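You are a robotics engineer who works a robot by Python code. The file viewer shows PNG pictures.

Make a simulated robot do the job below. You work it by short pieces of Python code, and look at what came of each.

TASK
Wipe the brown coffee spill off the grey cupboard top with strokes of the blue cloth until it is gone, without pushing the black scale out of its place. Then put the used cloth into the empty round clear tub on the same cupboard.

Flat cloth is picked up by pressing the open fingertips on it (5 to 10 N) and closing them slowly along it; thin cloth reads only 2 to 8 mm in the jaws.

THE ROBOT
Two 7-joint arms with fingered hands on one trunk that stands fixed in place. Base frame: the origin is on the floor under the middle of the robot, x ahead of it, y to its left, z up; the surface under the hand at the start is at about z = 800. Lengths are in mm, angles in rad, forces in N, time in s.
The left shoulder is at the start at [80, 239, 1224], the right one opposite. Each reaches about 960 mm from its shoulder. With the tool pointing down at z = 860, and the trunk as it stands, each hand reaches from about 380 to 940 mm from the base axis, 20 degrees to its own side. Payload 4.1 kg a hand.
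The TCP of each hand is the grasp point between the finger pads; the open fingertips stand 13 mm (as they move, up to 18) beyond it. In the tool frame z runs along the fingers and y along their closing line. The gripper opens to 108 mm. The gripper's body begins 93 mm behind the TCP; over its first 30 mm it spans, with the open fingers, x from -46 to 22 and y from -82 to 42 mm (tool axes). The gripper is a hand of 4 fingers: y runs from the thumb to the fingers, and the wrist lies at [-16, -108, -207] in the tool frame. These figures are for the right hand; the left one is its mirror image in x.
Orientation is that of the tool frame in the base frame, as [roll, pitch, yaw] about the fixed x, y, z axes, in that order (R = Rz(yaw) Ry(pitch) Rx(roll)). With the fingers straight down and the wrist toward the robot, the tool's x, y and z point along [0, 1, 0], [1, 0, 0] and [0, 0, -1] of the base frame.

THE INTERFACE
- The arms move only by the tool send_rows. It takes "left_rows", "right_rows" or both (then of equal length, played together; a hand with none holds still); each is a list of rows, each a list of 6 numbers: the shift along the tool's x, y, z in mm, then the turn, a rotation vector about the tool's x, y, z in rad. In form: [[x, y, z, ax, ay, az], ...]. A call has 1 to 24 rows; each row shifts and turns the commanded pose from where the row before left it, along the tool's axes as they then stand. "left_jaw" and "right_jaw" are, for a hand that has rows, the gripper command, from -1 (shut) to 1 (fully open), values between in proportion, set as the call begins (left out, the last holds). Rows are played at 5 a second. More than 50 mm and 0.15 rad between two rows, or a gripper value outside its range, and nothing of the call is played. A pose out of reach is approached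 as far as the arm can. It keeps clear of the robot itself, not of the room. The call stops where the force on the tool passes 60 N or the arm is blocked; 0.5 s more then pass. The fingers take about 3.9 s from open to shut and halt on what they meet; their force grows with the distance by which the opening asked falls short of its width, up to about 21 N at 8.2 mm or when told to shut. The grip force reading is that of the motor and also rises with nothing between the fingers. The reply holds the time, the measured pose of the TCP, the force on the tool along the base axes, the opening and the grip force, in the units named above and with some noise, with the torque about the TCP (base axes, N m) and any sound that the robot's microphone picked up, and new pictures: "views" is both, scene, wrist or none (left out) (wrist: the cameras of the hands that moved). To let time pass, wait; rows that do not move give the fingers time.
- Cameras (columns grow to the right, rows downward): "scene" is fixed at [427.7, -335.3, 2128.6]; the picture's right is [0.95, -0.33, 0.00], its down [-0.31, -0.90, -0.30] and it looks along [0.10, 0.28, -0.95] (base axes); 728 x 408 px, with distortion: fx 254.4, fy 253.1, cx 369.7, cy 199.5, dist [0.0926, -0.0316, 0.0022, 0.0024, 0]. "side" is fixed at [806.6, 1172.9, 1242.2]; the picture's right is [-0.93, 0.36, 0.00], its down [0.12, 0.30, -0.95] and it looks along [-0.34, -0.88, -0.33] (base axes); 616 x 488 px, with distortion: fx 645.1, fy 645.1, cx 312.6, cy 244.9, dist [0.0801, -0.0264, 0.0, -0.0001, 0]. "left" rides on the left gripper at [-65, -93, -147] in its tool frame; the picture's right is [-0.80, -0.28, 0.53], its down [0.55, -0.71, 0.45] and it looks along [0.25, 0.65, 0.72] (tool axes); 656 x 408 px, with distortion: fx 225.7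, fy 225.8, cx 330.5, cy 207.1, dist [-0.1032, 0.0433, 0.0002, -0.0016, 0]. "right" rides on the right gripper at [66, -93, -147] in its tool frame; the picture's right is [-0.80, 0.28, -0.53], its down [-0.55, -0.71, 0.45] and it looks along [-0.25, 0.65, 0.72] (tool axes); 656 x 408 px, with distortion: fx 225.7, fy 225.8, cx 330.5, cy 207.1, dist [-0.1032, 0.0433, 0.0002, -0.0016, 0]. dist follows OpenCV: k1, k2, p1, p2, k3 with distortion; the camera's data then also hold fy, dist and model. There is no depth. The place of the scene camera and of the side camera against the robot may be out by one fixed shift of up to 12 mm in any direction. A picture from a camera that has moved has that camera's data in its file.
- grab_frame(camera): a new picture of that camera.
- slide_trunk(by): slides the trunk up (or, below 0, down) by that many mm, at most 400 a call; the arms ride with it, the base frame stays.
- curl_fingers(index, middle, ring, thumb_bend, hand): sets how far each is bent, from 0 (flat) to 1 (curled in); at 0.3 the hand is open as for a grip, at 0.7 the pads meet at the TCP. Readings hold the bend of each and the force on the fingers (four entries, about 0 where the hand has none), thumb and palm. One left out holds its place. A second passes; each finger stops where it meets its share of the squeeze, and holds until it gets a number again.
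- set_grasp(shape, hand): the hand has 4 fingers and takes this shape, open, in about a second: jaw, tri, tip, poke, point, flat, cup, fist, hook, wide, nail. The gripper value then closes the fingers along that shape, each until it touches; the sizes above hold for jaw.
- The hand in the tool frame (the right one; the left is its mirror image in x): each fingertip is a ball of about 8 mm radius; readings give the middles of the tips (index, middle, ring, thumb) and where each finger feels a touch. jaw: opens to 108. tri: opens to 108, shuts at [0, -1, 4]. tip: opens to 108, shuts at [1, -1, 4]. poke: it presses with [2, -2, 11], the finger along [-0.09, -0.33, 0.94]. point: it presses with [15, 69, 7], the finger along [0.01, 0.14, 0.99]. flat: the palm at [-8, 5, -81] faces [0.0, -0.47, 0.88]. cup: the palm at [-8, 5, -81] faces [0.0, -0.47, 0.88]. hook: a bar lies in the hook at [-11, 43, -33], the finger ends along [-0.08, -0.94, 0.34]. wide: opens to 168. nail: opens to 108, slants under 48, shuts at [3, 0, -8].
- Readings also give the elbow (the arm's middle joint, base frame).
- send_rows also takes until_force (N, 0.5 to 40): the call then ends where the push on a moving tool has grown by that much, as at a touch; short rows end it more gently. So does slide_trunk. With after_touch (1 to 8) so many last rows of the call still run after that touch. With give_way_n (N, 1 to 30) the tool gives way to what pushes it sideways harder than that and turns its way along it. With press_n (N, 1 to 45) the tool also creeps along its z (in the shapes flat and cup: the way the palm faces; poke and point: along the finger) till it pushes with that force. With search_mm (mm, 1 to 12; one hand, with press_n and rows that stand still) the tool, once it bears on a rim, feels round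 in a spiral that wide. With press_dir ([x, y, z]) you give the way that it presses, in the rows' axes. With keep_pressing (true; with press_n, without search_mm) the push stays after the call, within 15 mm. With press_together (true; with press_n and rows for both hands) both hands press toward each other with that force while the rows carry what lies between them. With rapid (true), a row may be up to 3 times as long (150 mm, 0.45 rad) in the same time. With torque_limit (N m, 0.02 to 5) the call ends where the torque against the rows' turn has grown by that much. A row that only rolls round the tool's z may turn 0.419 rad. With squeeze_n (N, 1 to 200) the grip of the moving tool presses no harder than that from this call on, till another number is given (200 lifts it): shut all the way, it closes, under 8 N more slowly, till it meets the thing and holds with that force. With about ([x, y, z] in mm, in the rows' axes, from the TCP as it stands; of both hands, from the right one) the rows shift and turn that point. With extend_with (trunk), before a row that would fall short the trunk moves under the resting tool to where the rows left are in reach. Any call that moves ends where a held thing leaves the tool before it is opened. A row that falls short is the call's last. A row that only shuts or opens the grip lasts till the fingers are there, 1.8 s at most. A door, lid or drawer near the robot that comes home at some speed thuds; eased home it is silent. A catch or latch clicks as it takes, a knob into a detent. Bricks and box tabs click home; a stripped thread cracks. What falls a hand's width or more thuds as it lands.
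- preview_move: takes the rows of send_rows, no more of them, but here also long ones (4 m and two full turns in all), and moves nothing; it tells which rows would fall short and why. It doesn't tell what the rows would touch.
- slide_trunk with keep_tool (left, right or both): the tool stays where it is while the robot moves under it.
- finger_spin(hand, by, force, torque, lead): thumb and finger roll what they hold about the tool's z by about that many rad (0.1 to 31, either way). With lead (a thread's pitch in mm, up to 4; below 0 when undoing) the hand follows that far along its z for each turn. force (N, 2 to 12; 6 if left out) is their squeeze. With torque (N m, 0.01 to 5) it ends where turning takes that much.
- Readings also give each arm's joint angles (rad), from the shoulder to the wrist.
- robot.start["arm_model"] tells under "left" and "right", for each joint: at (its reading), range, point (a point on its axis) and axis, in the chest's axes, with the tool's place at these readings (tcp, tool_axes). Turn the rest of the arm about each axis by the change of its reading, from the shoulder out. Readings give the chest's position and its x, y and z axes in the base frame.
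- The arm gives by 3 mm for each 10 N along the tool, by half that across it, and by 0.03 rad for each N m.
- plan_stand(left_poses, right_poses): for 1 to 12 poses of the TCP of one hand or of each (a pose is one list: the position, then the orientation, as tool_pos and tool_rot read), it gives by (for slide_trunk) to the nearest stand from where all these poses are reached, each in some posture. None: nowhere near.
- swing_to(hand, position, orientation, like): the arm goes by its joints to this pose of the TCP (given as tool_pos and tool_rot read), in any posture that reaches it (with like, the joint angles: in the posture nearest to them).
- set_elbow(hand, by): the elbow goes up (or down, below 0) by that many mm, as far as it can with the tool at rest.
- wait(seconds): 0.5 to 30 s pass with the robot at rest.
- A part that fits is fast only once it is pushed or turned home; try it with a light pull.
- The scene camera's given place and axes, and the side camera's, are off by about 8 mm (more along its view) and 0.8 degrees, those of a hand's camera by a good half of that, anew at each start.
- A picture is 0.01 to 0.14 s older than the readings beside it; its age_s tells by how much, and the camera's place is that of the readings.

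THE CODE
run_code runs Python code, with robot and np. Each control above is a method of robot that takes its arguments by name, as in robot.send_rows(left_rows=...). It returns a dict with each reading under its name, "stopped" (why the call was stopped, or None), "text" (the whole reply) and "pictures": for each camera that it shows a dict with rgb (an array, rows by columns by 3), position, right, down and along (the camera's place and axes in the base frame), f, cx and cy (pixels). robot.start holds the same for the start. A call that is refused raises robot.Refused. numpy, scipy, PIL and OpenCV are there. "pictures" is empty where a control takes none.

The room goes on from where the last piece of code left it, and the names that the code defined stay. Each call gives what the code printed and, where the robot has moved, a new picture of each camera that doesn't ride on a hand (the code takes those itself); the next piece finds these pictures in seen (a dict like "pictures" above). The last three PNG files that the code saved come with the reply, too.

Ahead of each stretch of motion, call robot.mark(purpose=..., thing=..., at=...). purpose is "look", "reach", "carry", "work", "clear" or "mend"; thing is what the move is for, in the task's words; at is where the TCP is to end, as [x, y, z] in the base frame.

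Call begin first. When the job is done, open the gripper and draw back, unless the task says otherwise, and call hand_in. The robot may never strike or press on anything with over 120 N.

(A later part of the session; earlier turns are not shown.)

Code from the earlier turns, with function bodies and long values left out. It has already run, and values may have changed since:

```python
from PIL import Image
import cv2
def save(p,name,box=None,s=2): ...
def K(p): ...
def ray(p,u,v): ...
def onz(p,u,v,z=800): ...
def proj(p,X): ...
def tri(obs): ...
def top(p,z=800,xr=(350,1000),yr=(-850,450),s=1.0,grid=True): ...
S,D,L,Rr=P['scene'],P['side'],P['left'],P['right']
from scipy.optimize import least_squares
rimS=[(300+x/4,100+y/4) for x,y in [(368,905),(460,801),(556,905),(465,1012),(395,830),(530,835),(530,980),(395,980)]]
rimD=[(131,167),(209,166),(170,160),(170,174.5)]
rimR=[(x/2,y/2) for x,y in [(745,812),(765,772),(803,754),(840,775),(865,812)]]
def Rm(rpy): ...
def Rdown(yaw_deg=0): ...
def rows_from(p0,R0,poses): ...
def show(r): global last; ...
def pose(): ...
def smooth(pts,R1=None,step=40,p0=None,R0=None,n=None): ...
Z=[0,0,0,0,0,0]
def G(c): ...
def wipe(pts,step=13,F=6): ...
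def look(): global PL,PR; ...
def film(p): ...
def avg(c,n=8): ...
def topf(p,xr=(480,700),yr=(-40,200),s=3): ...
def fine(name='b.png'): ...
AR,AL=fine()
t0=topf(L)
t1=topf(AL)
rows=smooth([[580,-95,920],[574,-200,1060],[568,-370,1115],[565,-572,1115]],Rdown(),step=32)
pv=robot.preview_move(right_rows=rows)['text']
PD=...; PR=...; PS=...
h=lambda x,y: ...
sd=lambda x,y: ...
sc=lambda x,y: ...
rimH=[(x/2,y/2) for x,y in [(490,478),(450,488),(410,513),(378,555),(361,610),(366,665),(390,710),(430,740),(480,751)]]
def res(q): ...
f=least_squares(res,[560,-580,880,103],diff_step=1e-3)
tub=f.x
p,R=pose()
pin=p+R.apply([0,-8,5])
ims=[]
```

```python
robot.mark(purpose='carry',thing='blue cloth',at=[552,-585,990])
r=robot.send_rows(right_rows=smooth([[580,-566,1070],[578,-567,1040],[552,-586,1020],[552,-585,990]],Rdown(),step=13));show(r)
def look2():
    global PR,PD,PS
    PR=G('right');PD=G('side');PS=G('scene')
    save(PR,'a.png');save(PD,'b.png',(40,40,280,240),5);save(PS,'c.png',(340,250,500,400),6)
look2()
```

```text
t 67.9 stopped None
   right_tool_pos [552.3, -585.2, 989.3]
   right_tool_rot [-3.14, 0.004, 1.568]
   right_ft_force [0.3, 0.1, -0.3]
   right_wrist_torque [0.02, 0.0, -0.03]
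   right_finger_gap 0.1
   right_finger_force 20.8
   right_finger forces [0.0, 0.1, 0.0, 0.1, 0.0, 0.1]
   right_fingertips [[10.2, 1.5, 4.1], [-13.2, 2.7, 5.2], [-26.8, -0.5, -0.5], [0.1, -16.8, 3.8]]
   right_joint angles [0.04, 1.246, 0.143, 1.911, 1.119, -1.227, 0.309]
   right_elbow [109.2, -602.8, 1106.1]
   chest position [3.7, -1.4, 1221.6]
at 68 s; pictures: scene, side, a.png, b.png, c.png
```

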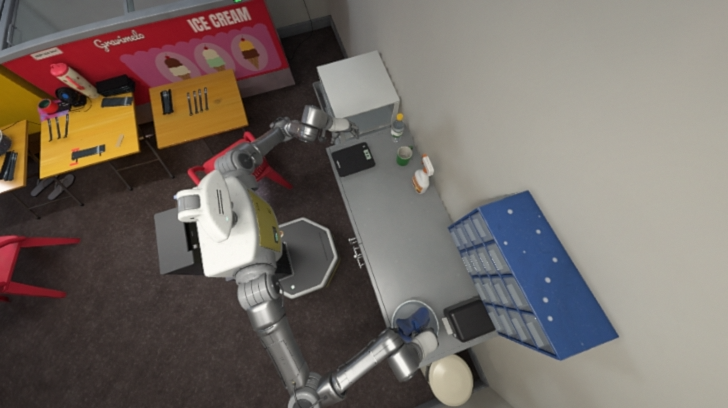

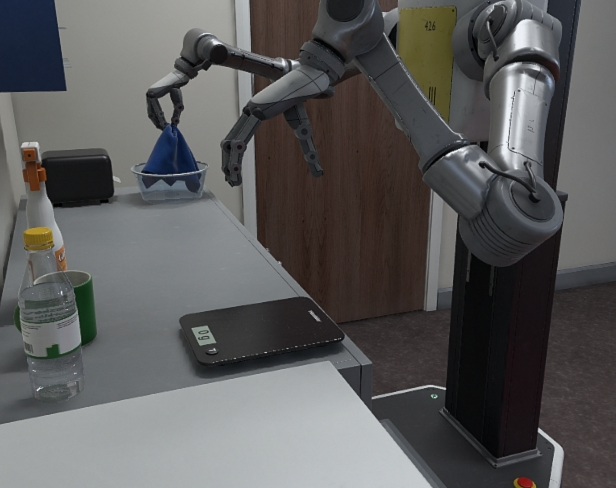

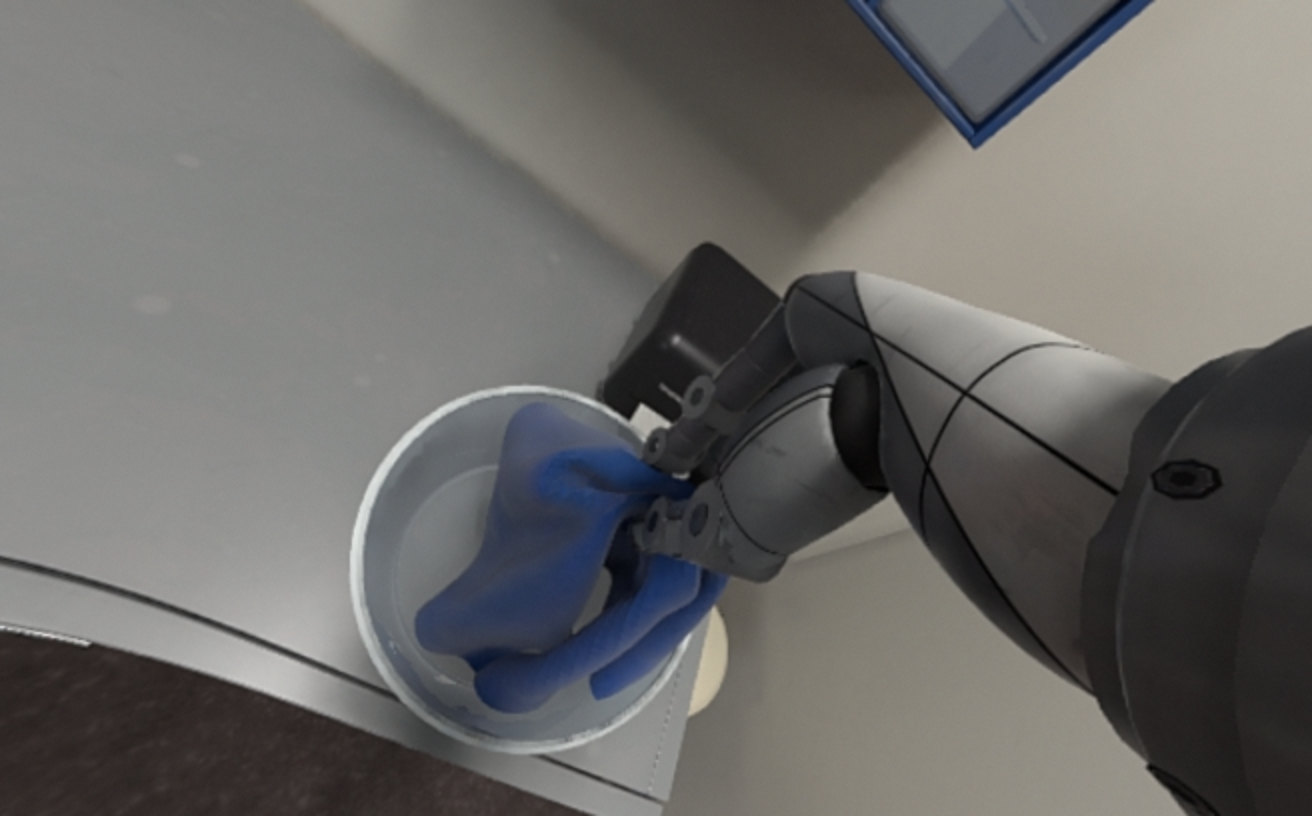

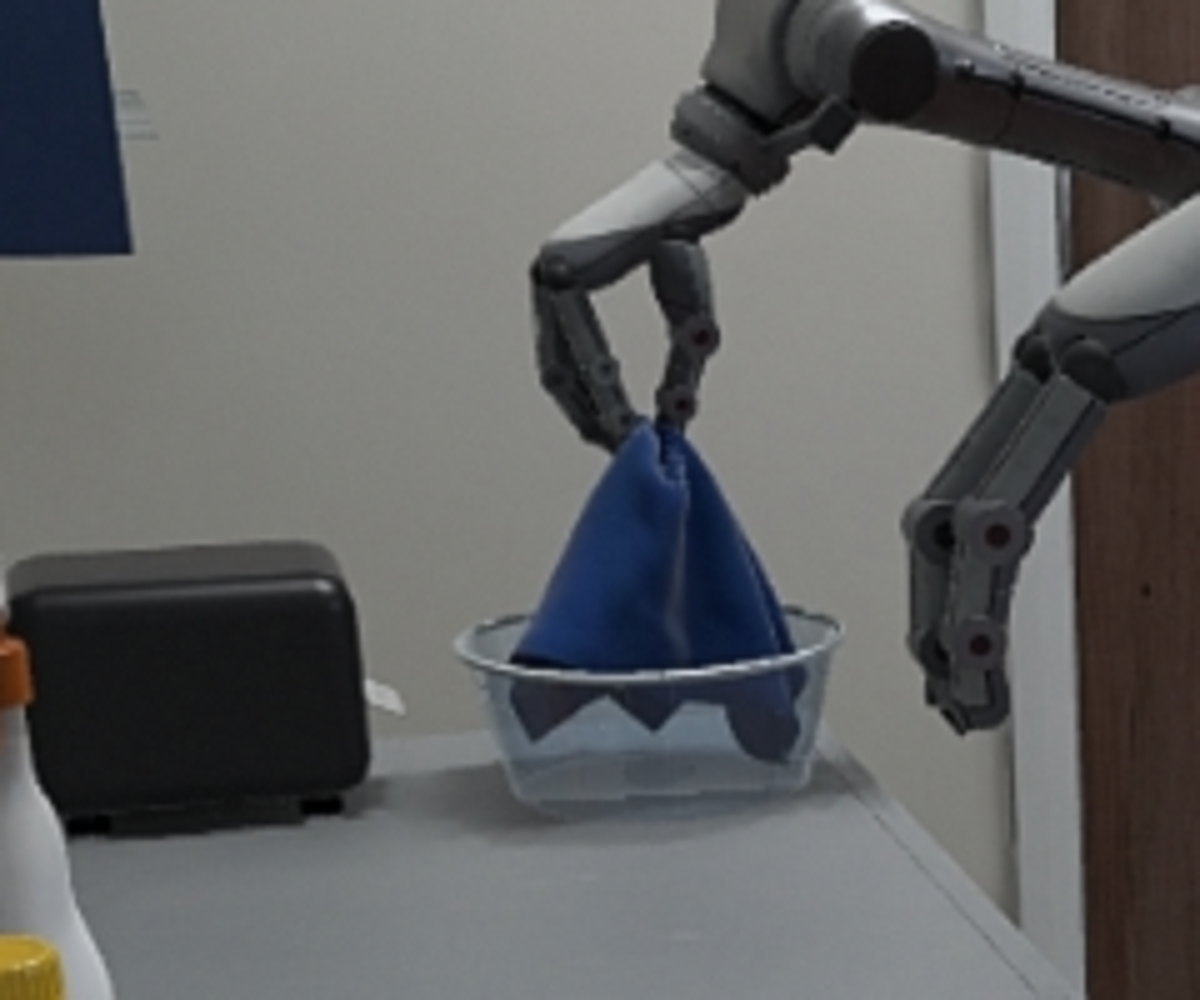

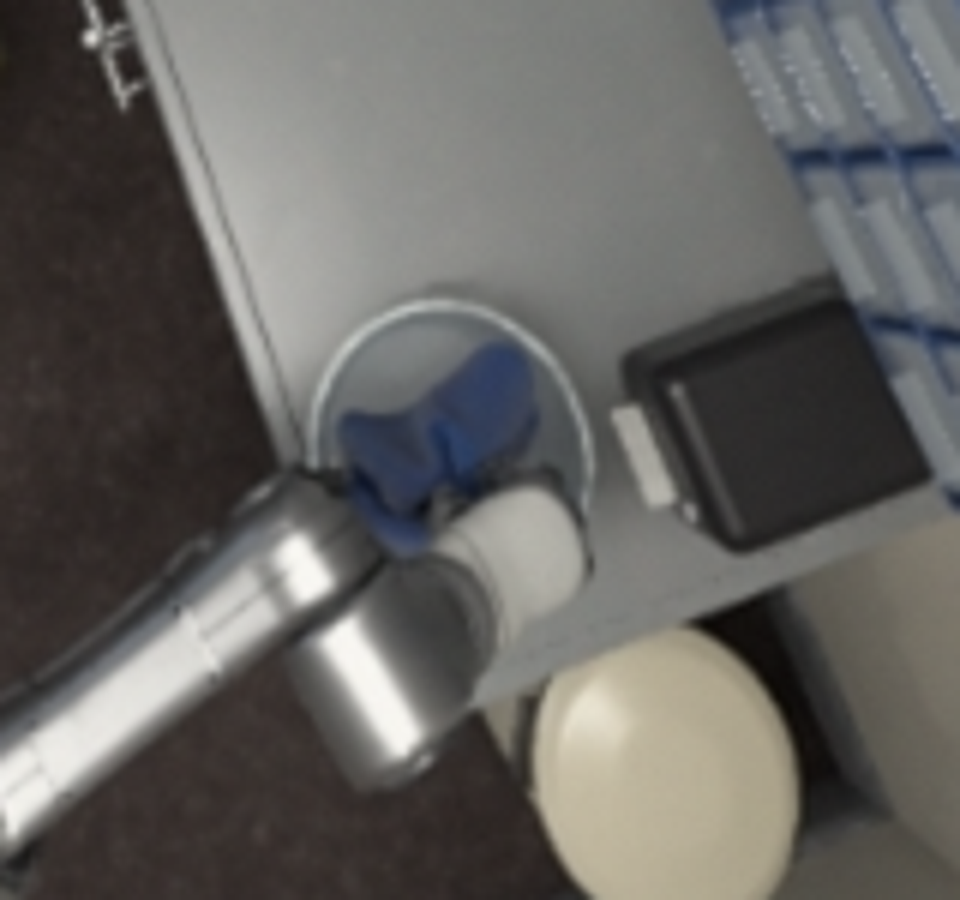

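```python
robot.mark(purpose='carry',thing='blue cloth',at=[559,-569,858])
r=robot.send_rows(right_rows=smooth([[558,-571,940],[559,-569,858]],Rdown(),step=16));show(r)
look2()
```

```text
t 70.9 stopped None
   right_tool_pos [560.9, -568.4, 858.3]
   right_tool_rot [3.141, 0.0, 1.573]
   right_ft_force [0.7, 0.6, -0.4]
   right_wrist_torque [0.0, -0.01, 0.02]
   right_finger_gap 0.1
   right_finger_force 20.8
   right_finger forces [0.0, 0.0, 0.0, 0.2, 0.1, 0.0]
   right_fingertips [[10.2, 1.5, 4.1], [-13.2, 2.7, 5.2], [-26.8, -0.5, -0.5], [0.1, -16.8, 3.8]]
   right_joint angles [0.019, 1.063, -0.031, 1.819, 0.911, -1.054, 0.272]
   right_elbow [104.7, -572.0, 1036.0]
   chest position [3.7, -1.2, 1221.6]
at 71 s; pictures: scene, side, a.png, b.png, c.png
```

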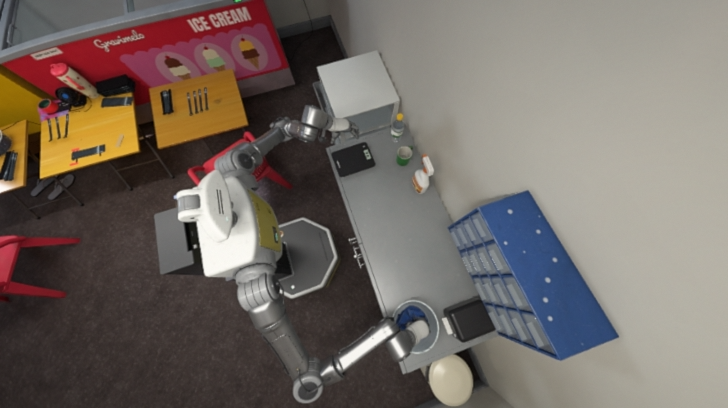

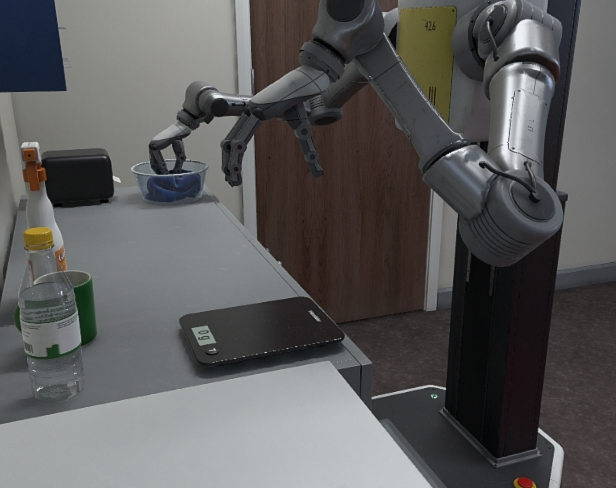

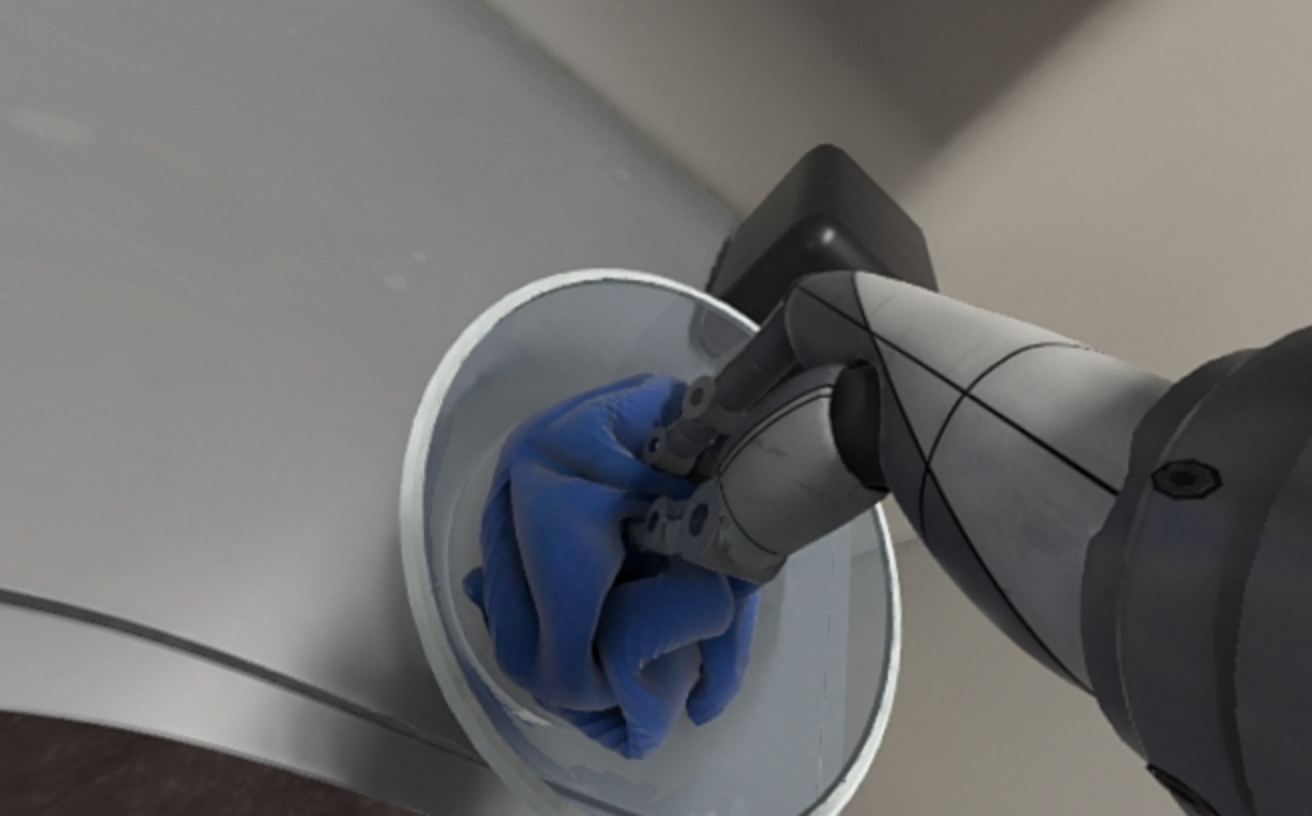

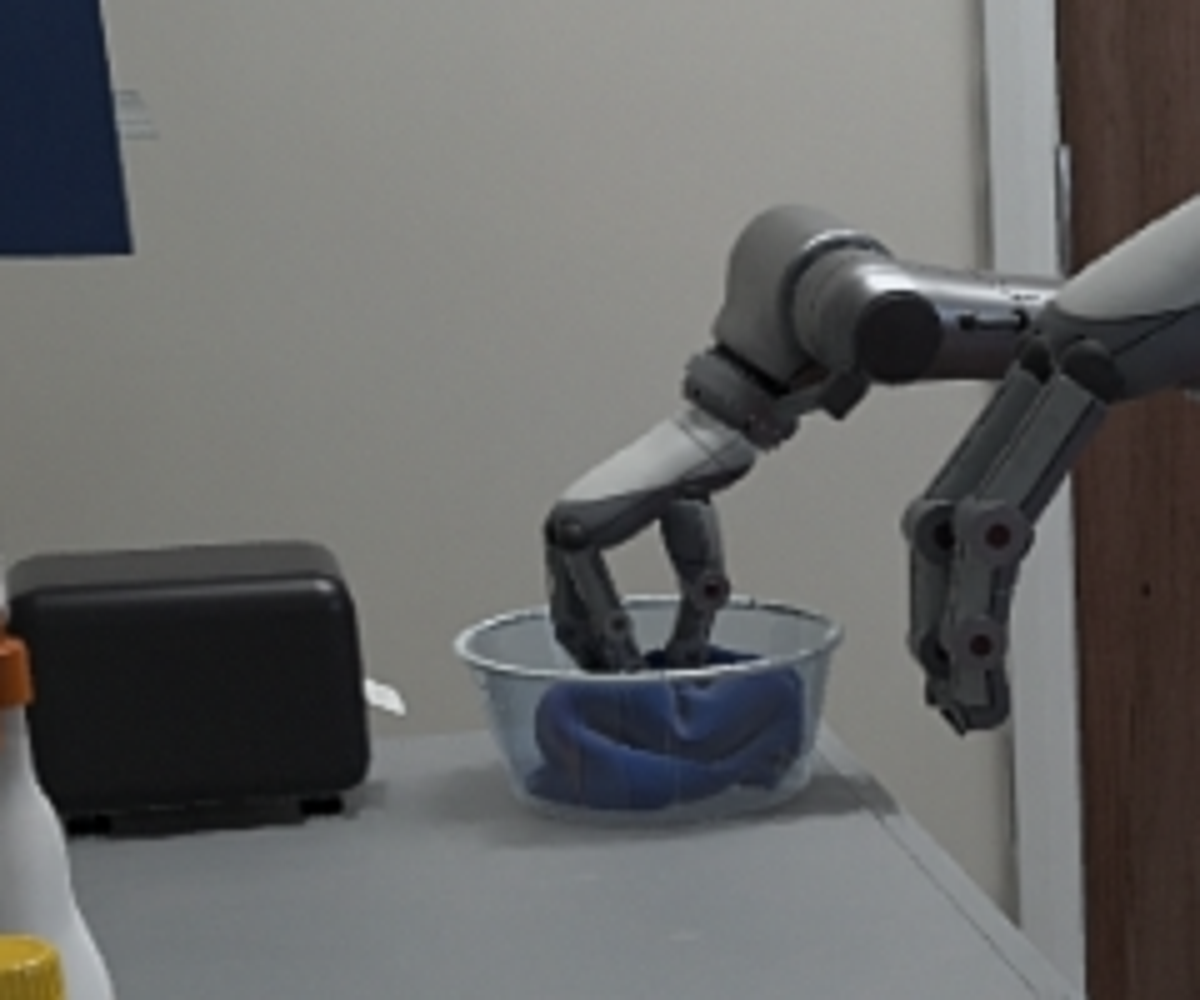

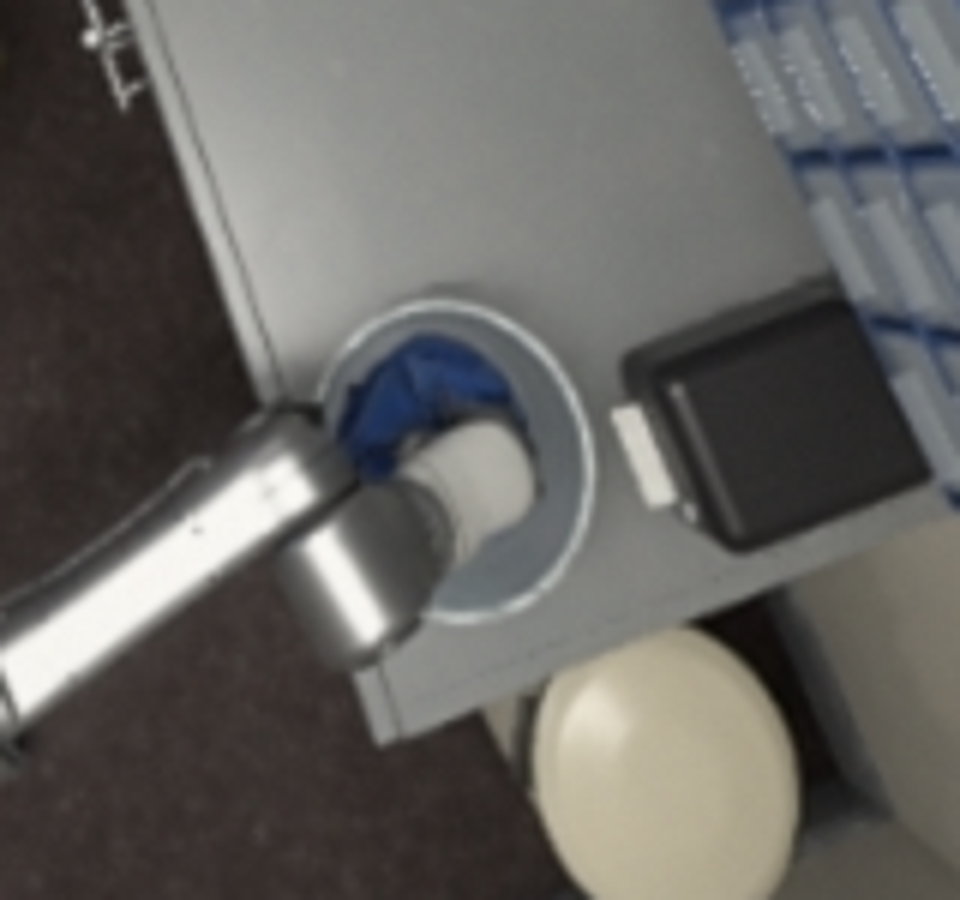

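```python
AL=avg('left');print(film(AL))
t=topf(AL,xr=(460,760),yr=(-200,240),s=2.5);ch=cv2.GaussianBlur((t[...,0]-t[...,2])/(t.mean(-1)+1),(0,0),2)
m=np.median(ch[100:500,100:550]);Image.fromarray(np.clip(110+(ch-m)*3000,0,255).astype(np.uint8)).save('a.png')
save(AL,'b.png');save(G('side'),'c.png',(0,140,400,400),3)
t1=topf(AL);print('now',t1[300:400,320:400].mean((0,1)),'bg',t1[300:400,100:180].mean((0,1)))
```

```text
-0.0006
now [138.90369 137.92133 133.53928] bg [134.45825 133.72238 129.19571]
at 71 s; pictures: a.png, b.png, c.png
```

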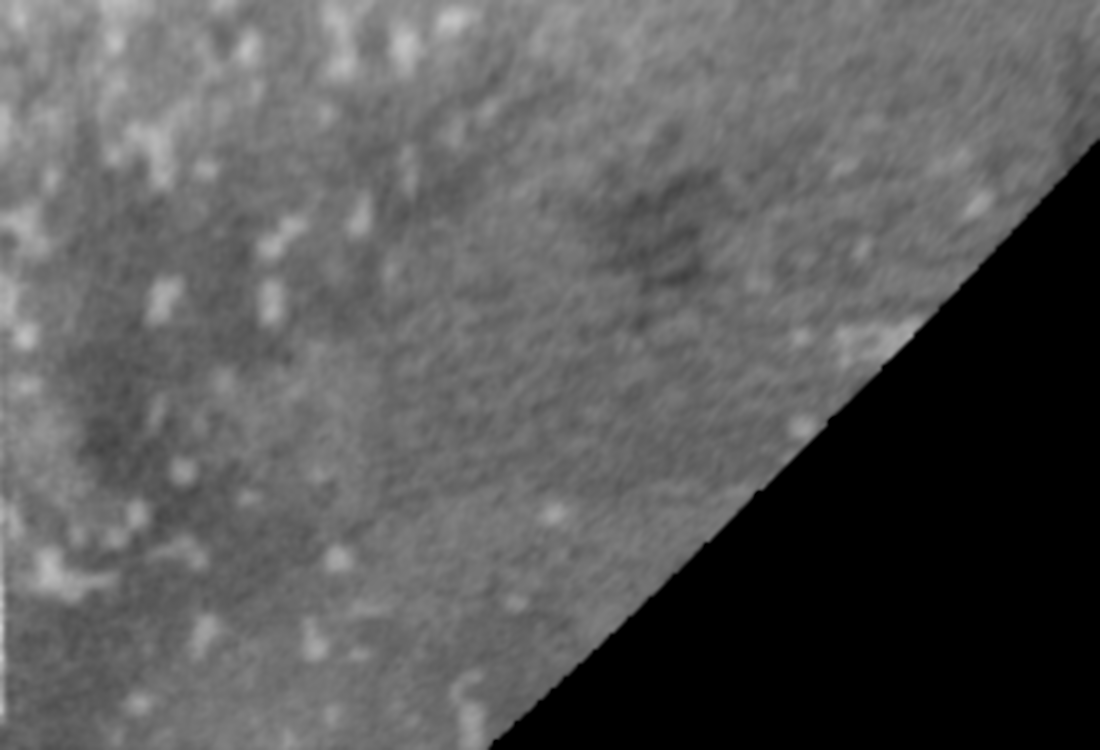

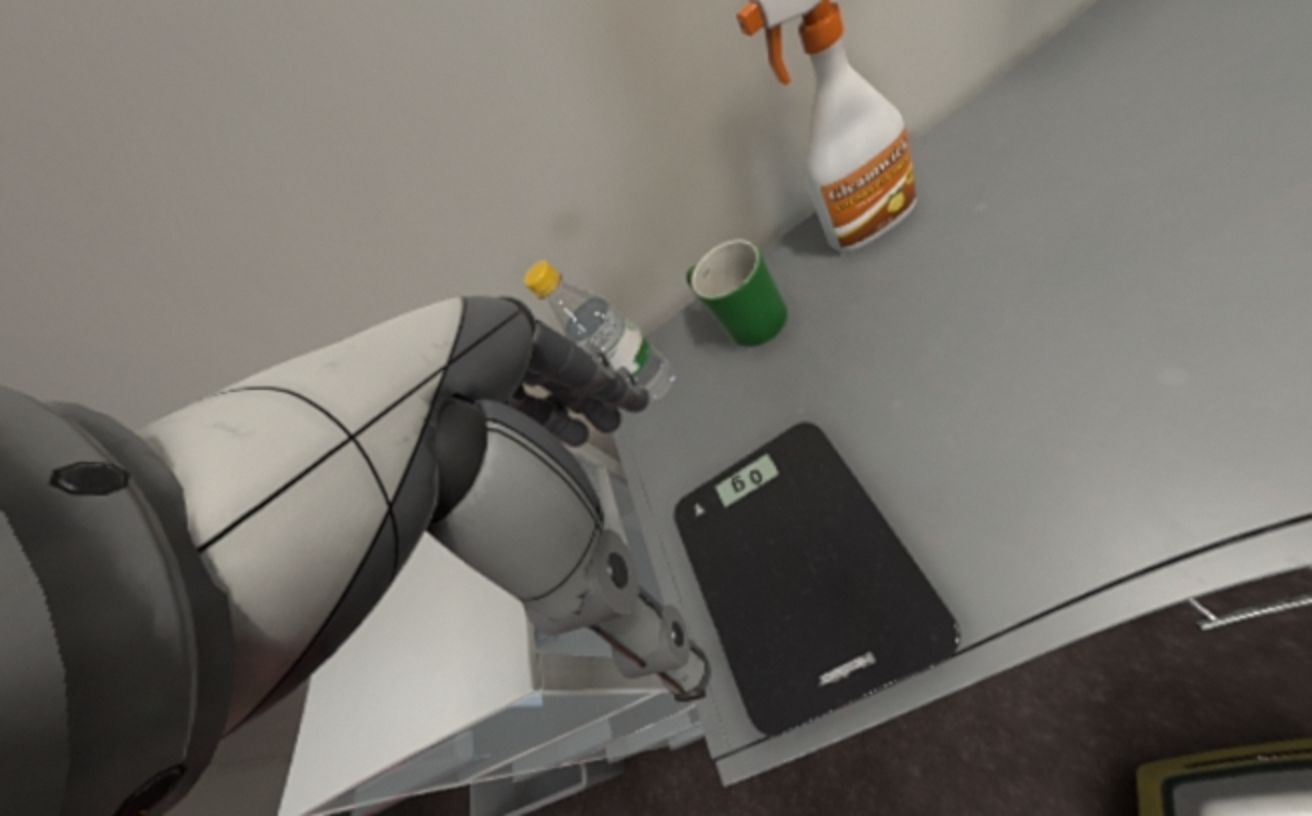

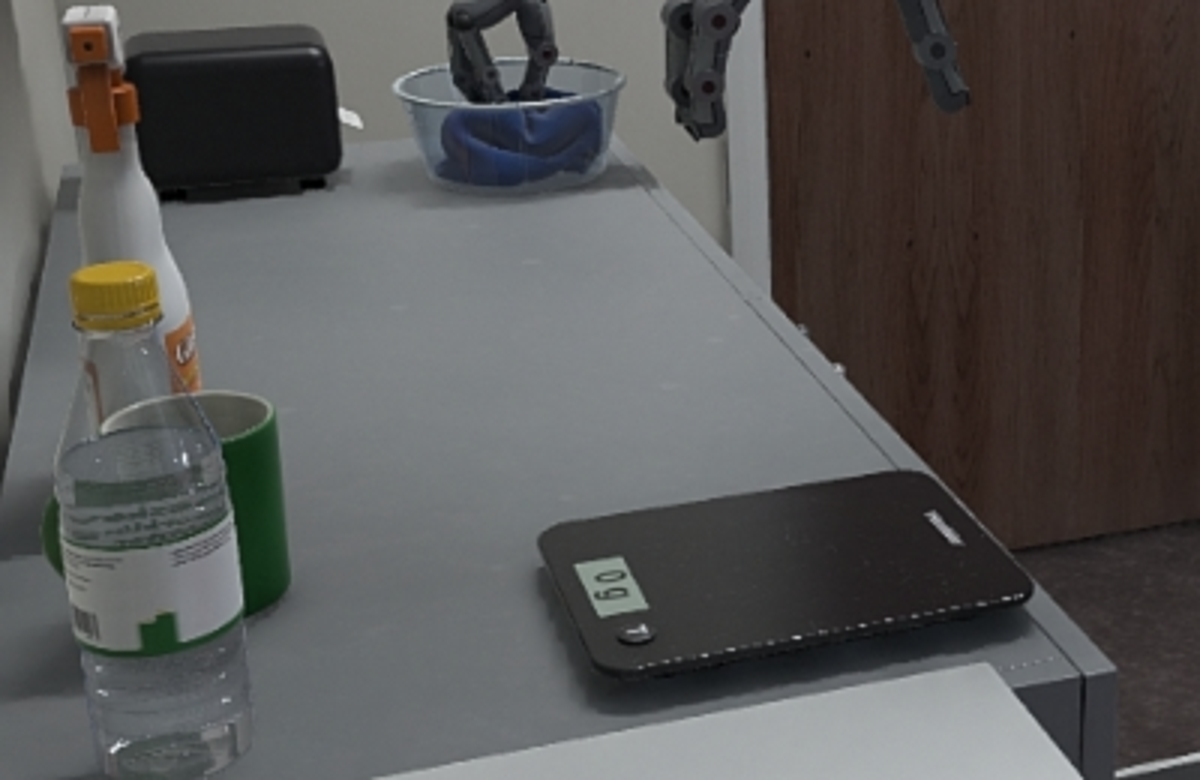

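```python
robot.mark(purpose='clear',thing='blue cloth',at=[540,-555,1040])
rows=[Z]*6+smooth([[560,-569,930],[540,-555,1040]],Rdown(),step=18)
r=robot.send_rows(right_rows=rows,right_jaw=1);show(r)
look2()
```

```text
t 75.9 stopped None
   right_tool_pos [537.9, -555.9, 1039.7]
   right_tool_rot [3.138, -0.008, 1.572]
   right_ft_force [0.2, -0.7, 0.1]
   right_wrist_torque [-0.02, 0.0, -0.02]
   right_finger_gap 106.4
   right_finger_force 0.0
   right_finger forces [0.0, 0.0, 0.1, 0.0, 0.1, 0.0]
   right_fingertips [[9.7, 61.2, 4.3], [-10.0, 62.3, 4.3], [-27.5, 62.4, -0.1], [-7.4, -60.7, 2.0]]
   right_joint angles [0.028, 1.295, 0.23, 2.025, 1.18, -1.312, 0.398]
   right_elbow [108.1, -608.8, 1126.0]
   chest position [4.1, -0.5, 1221.9]
at 76 s; pictures: scene, side, a.png, b.png, c.png
```

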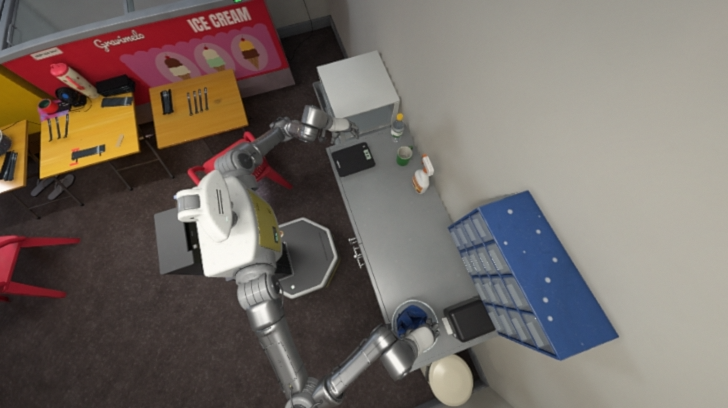

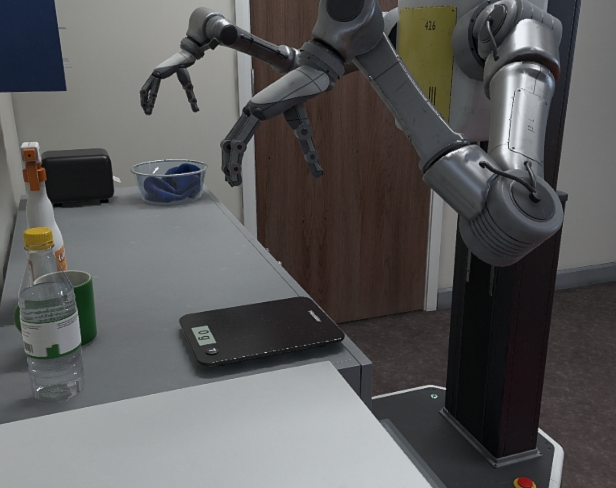

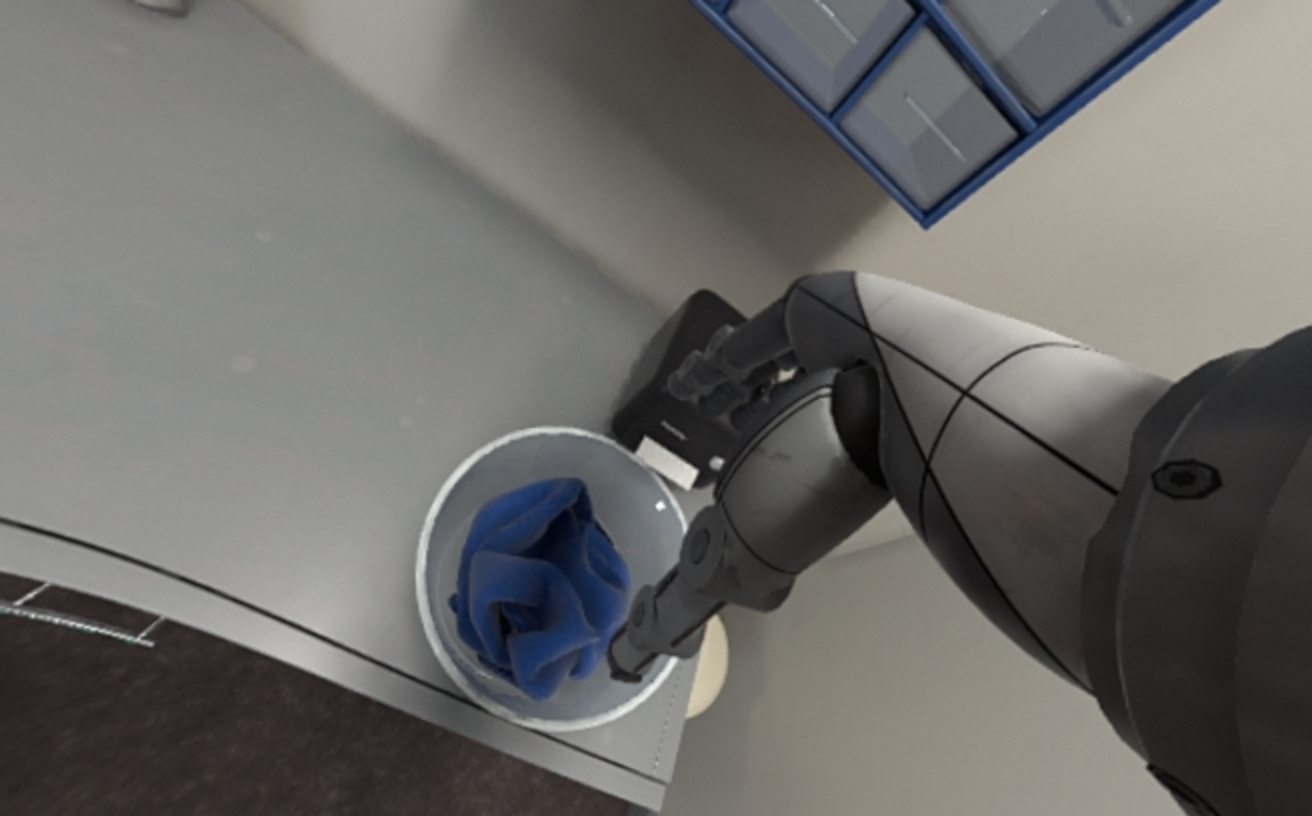

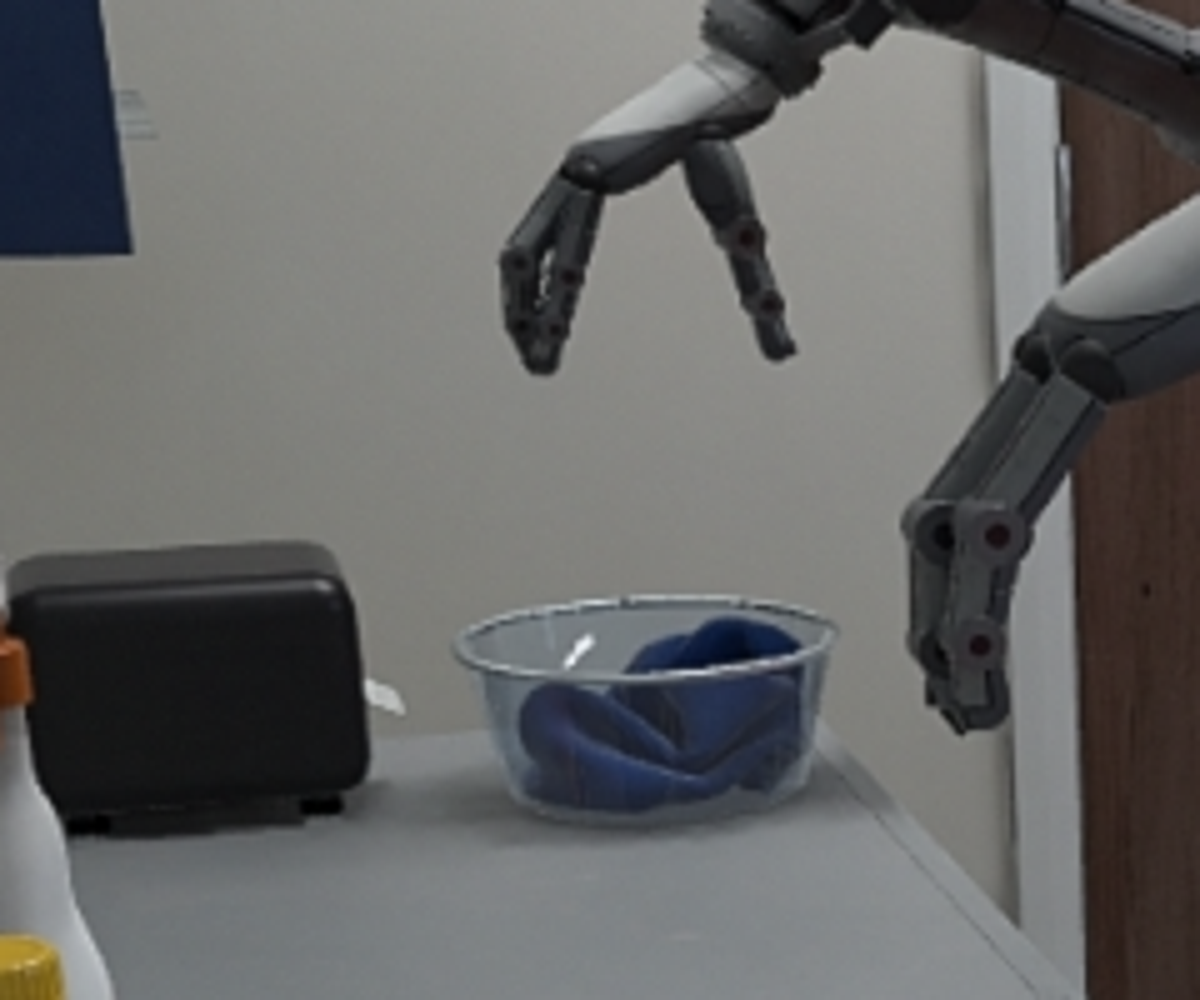

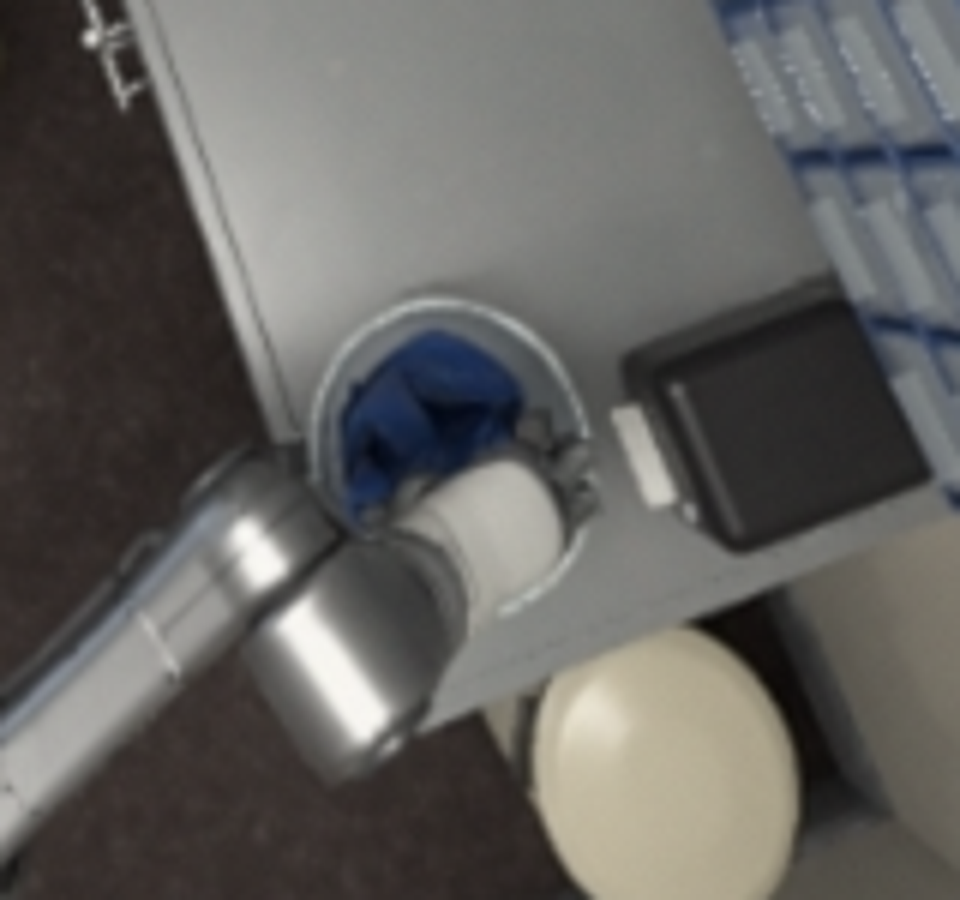

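Request:
hand_in()

```text
Handed in.
```

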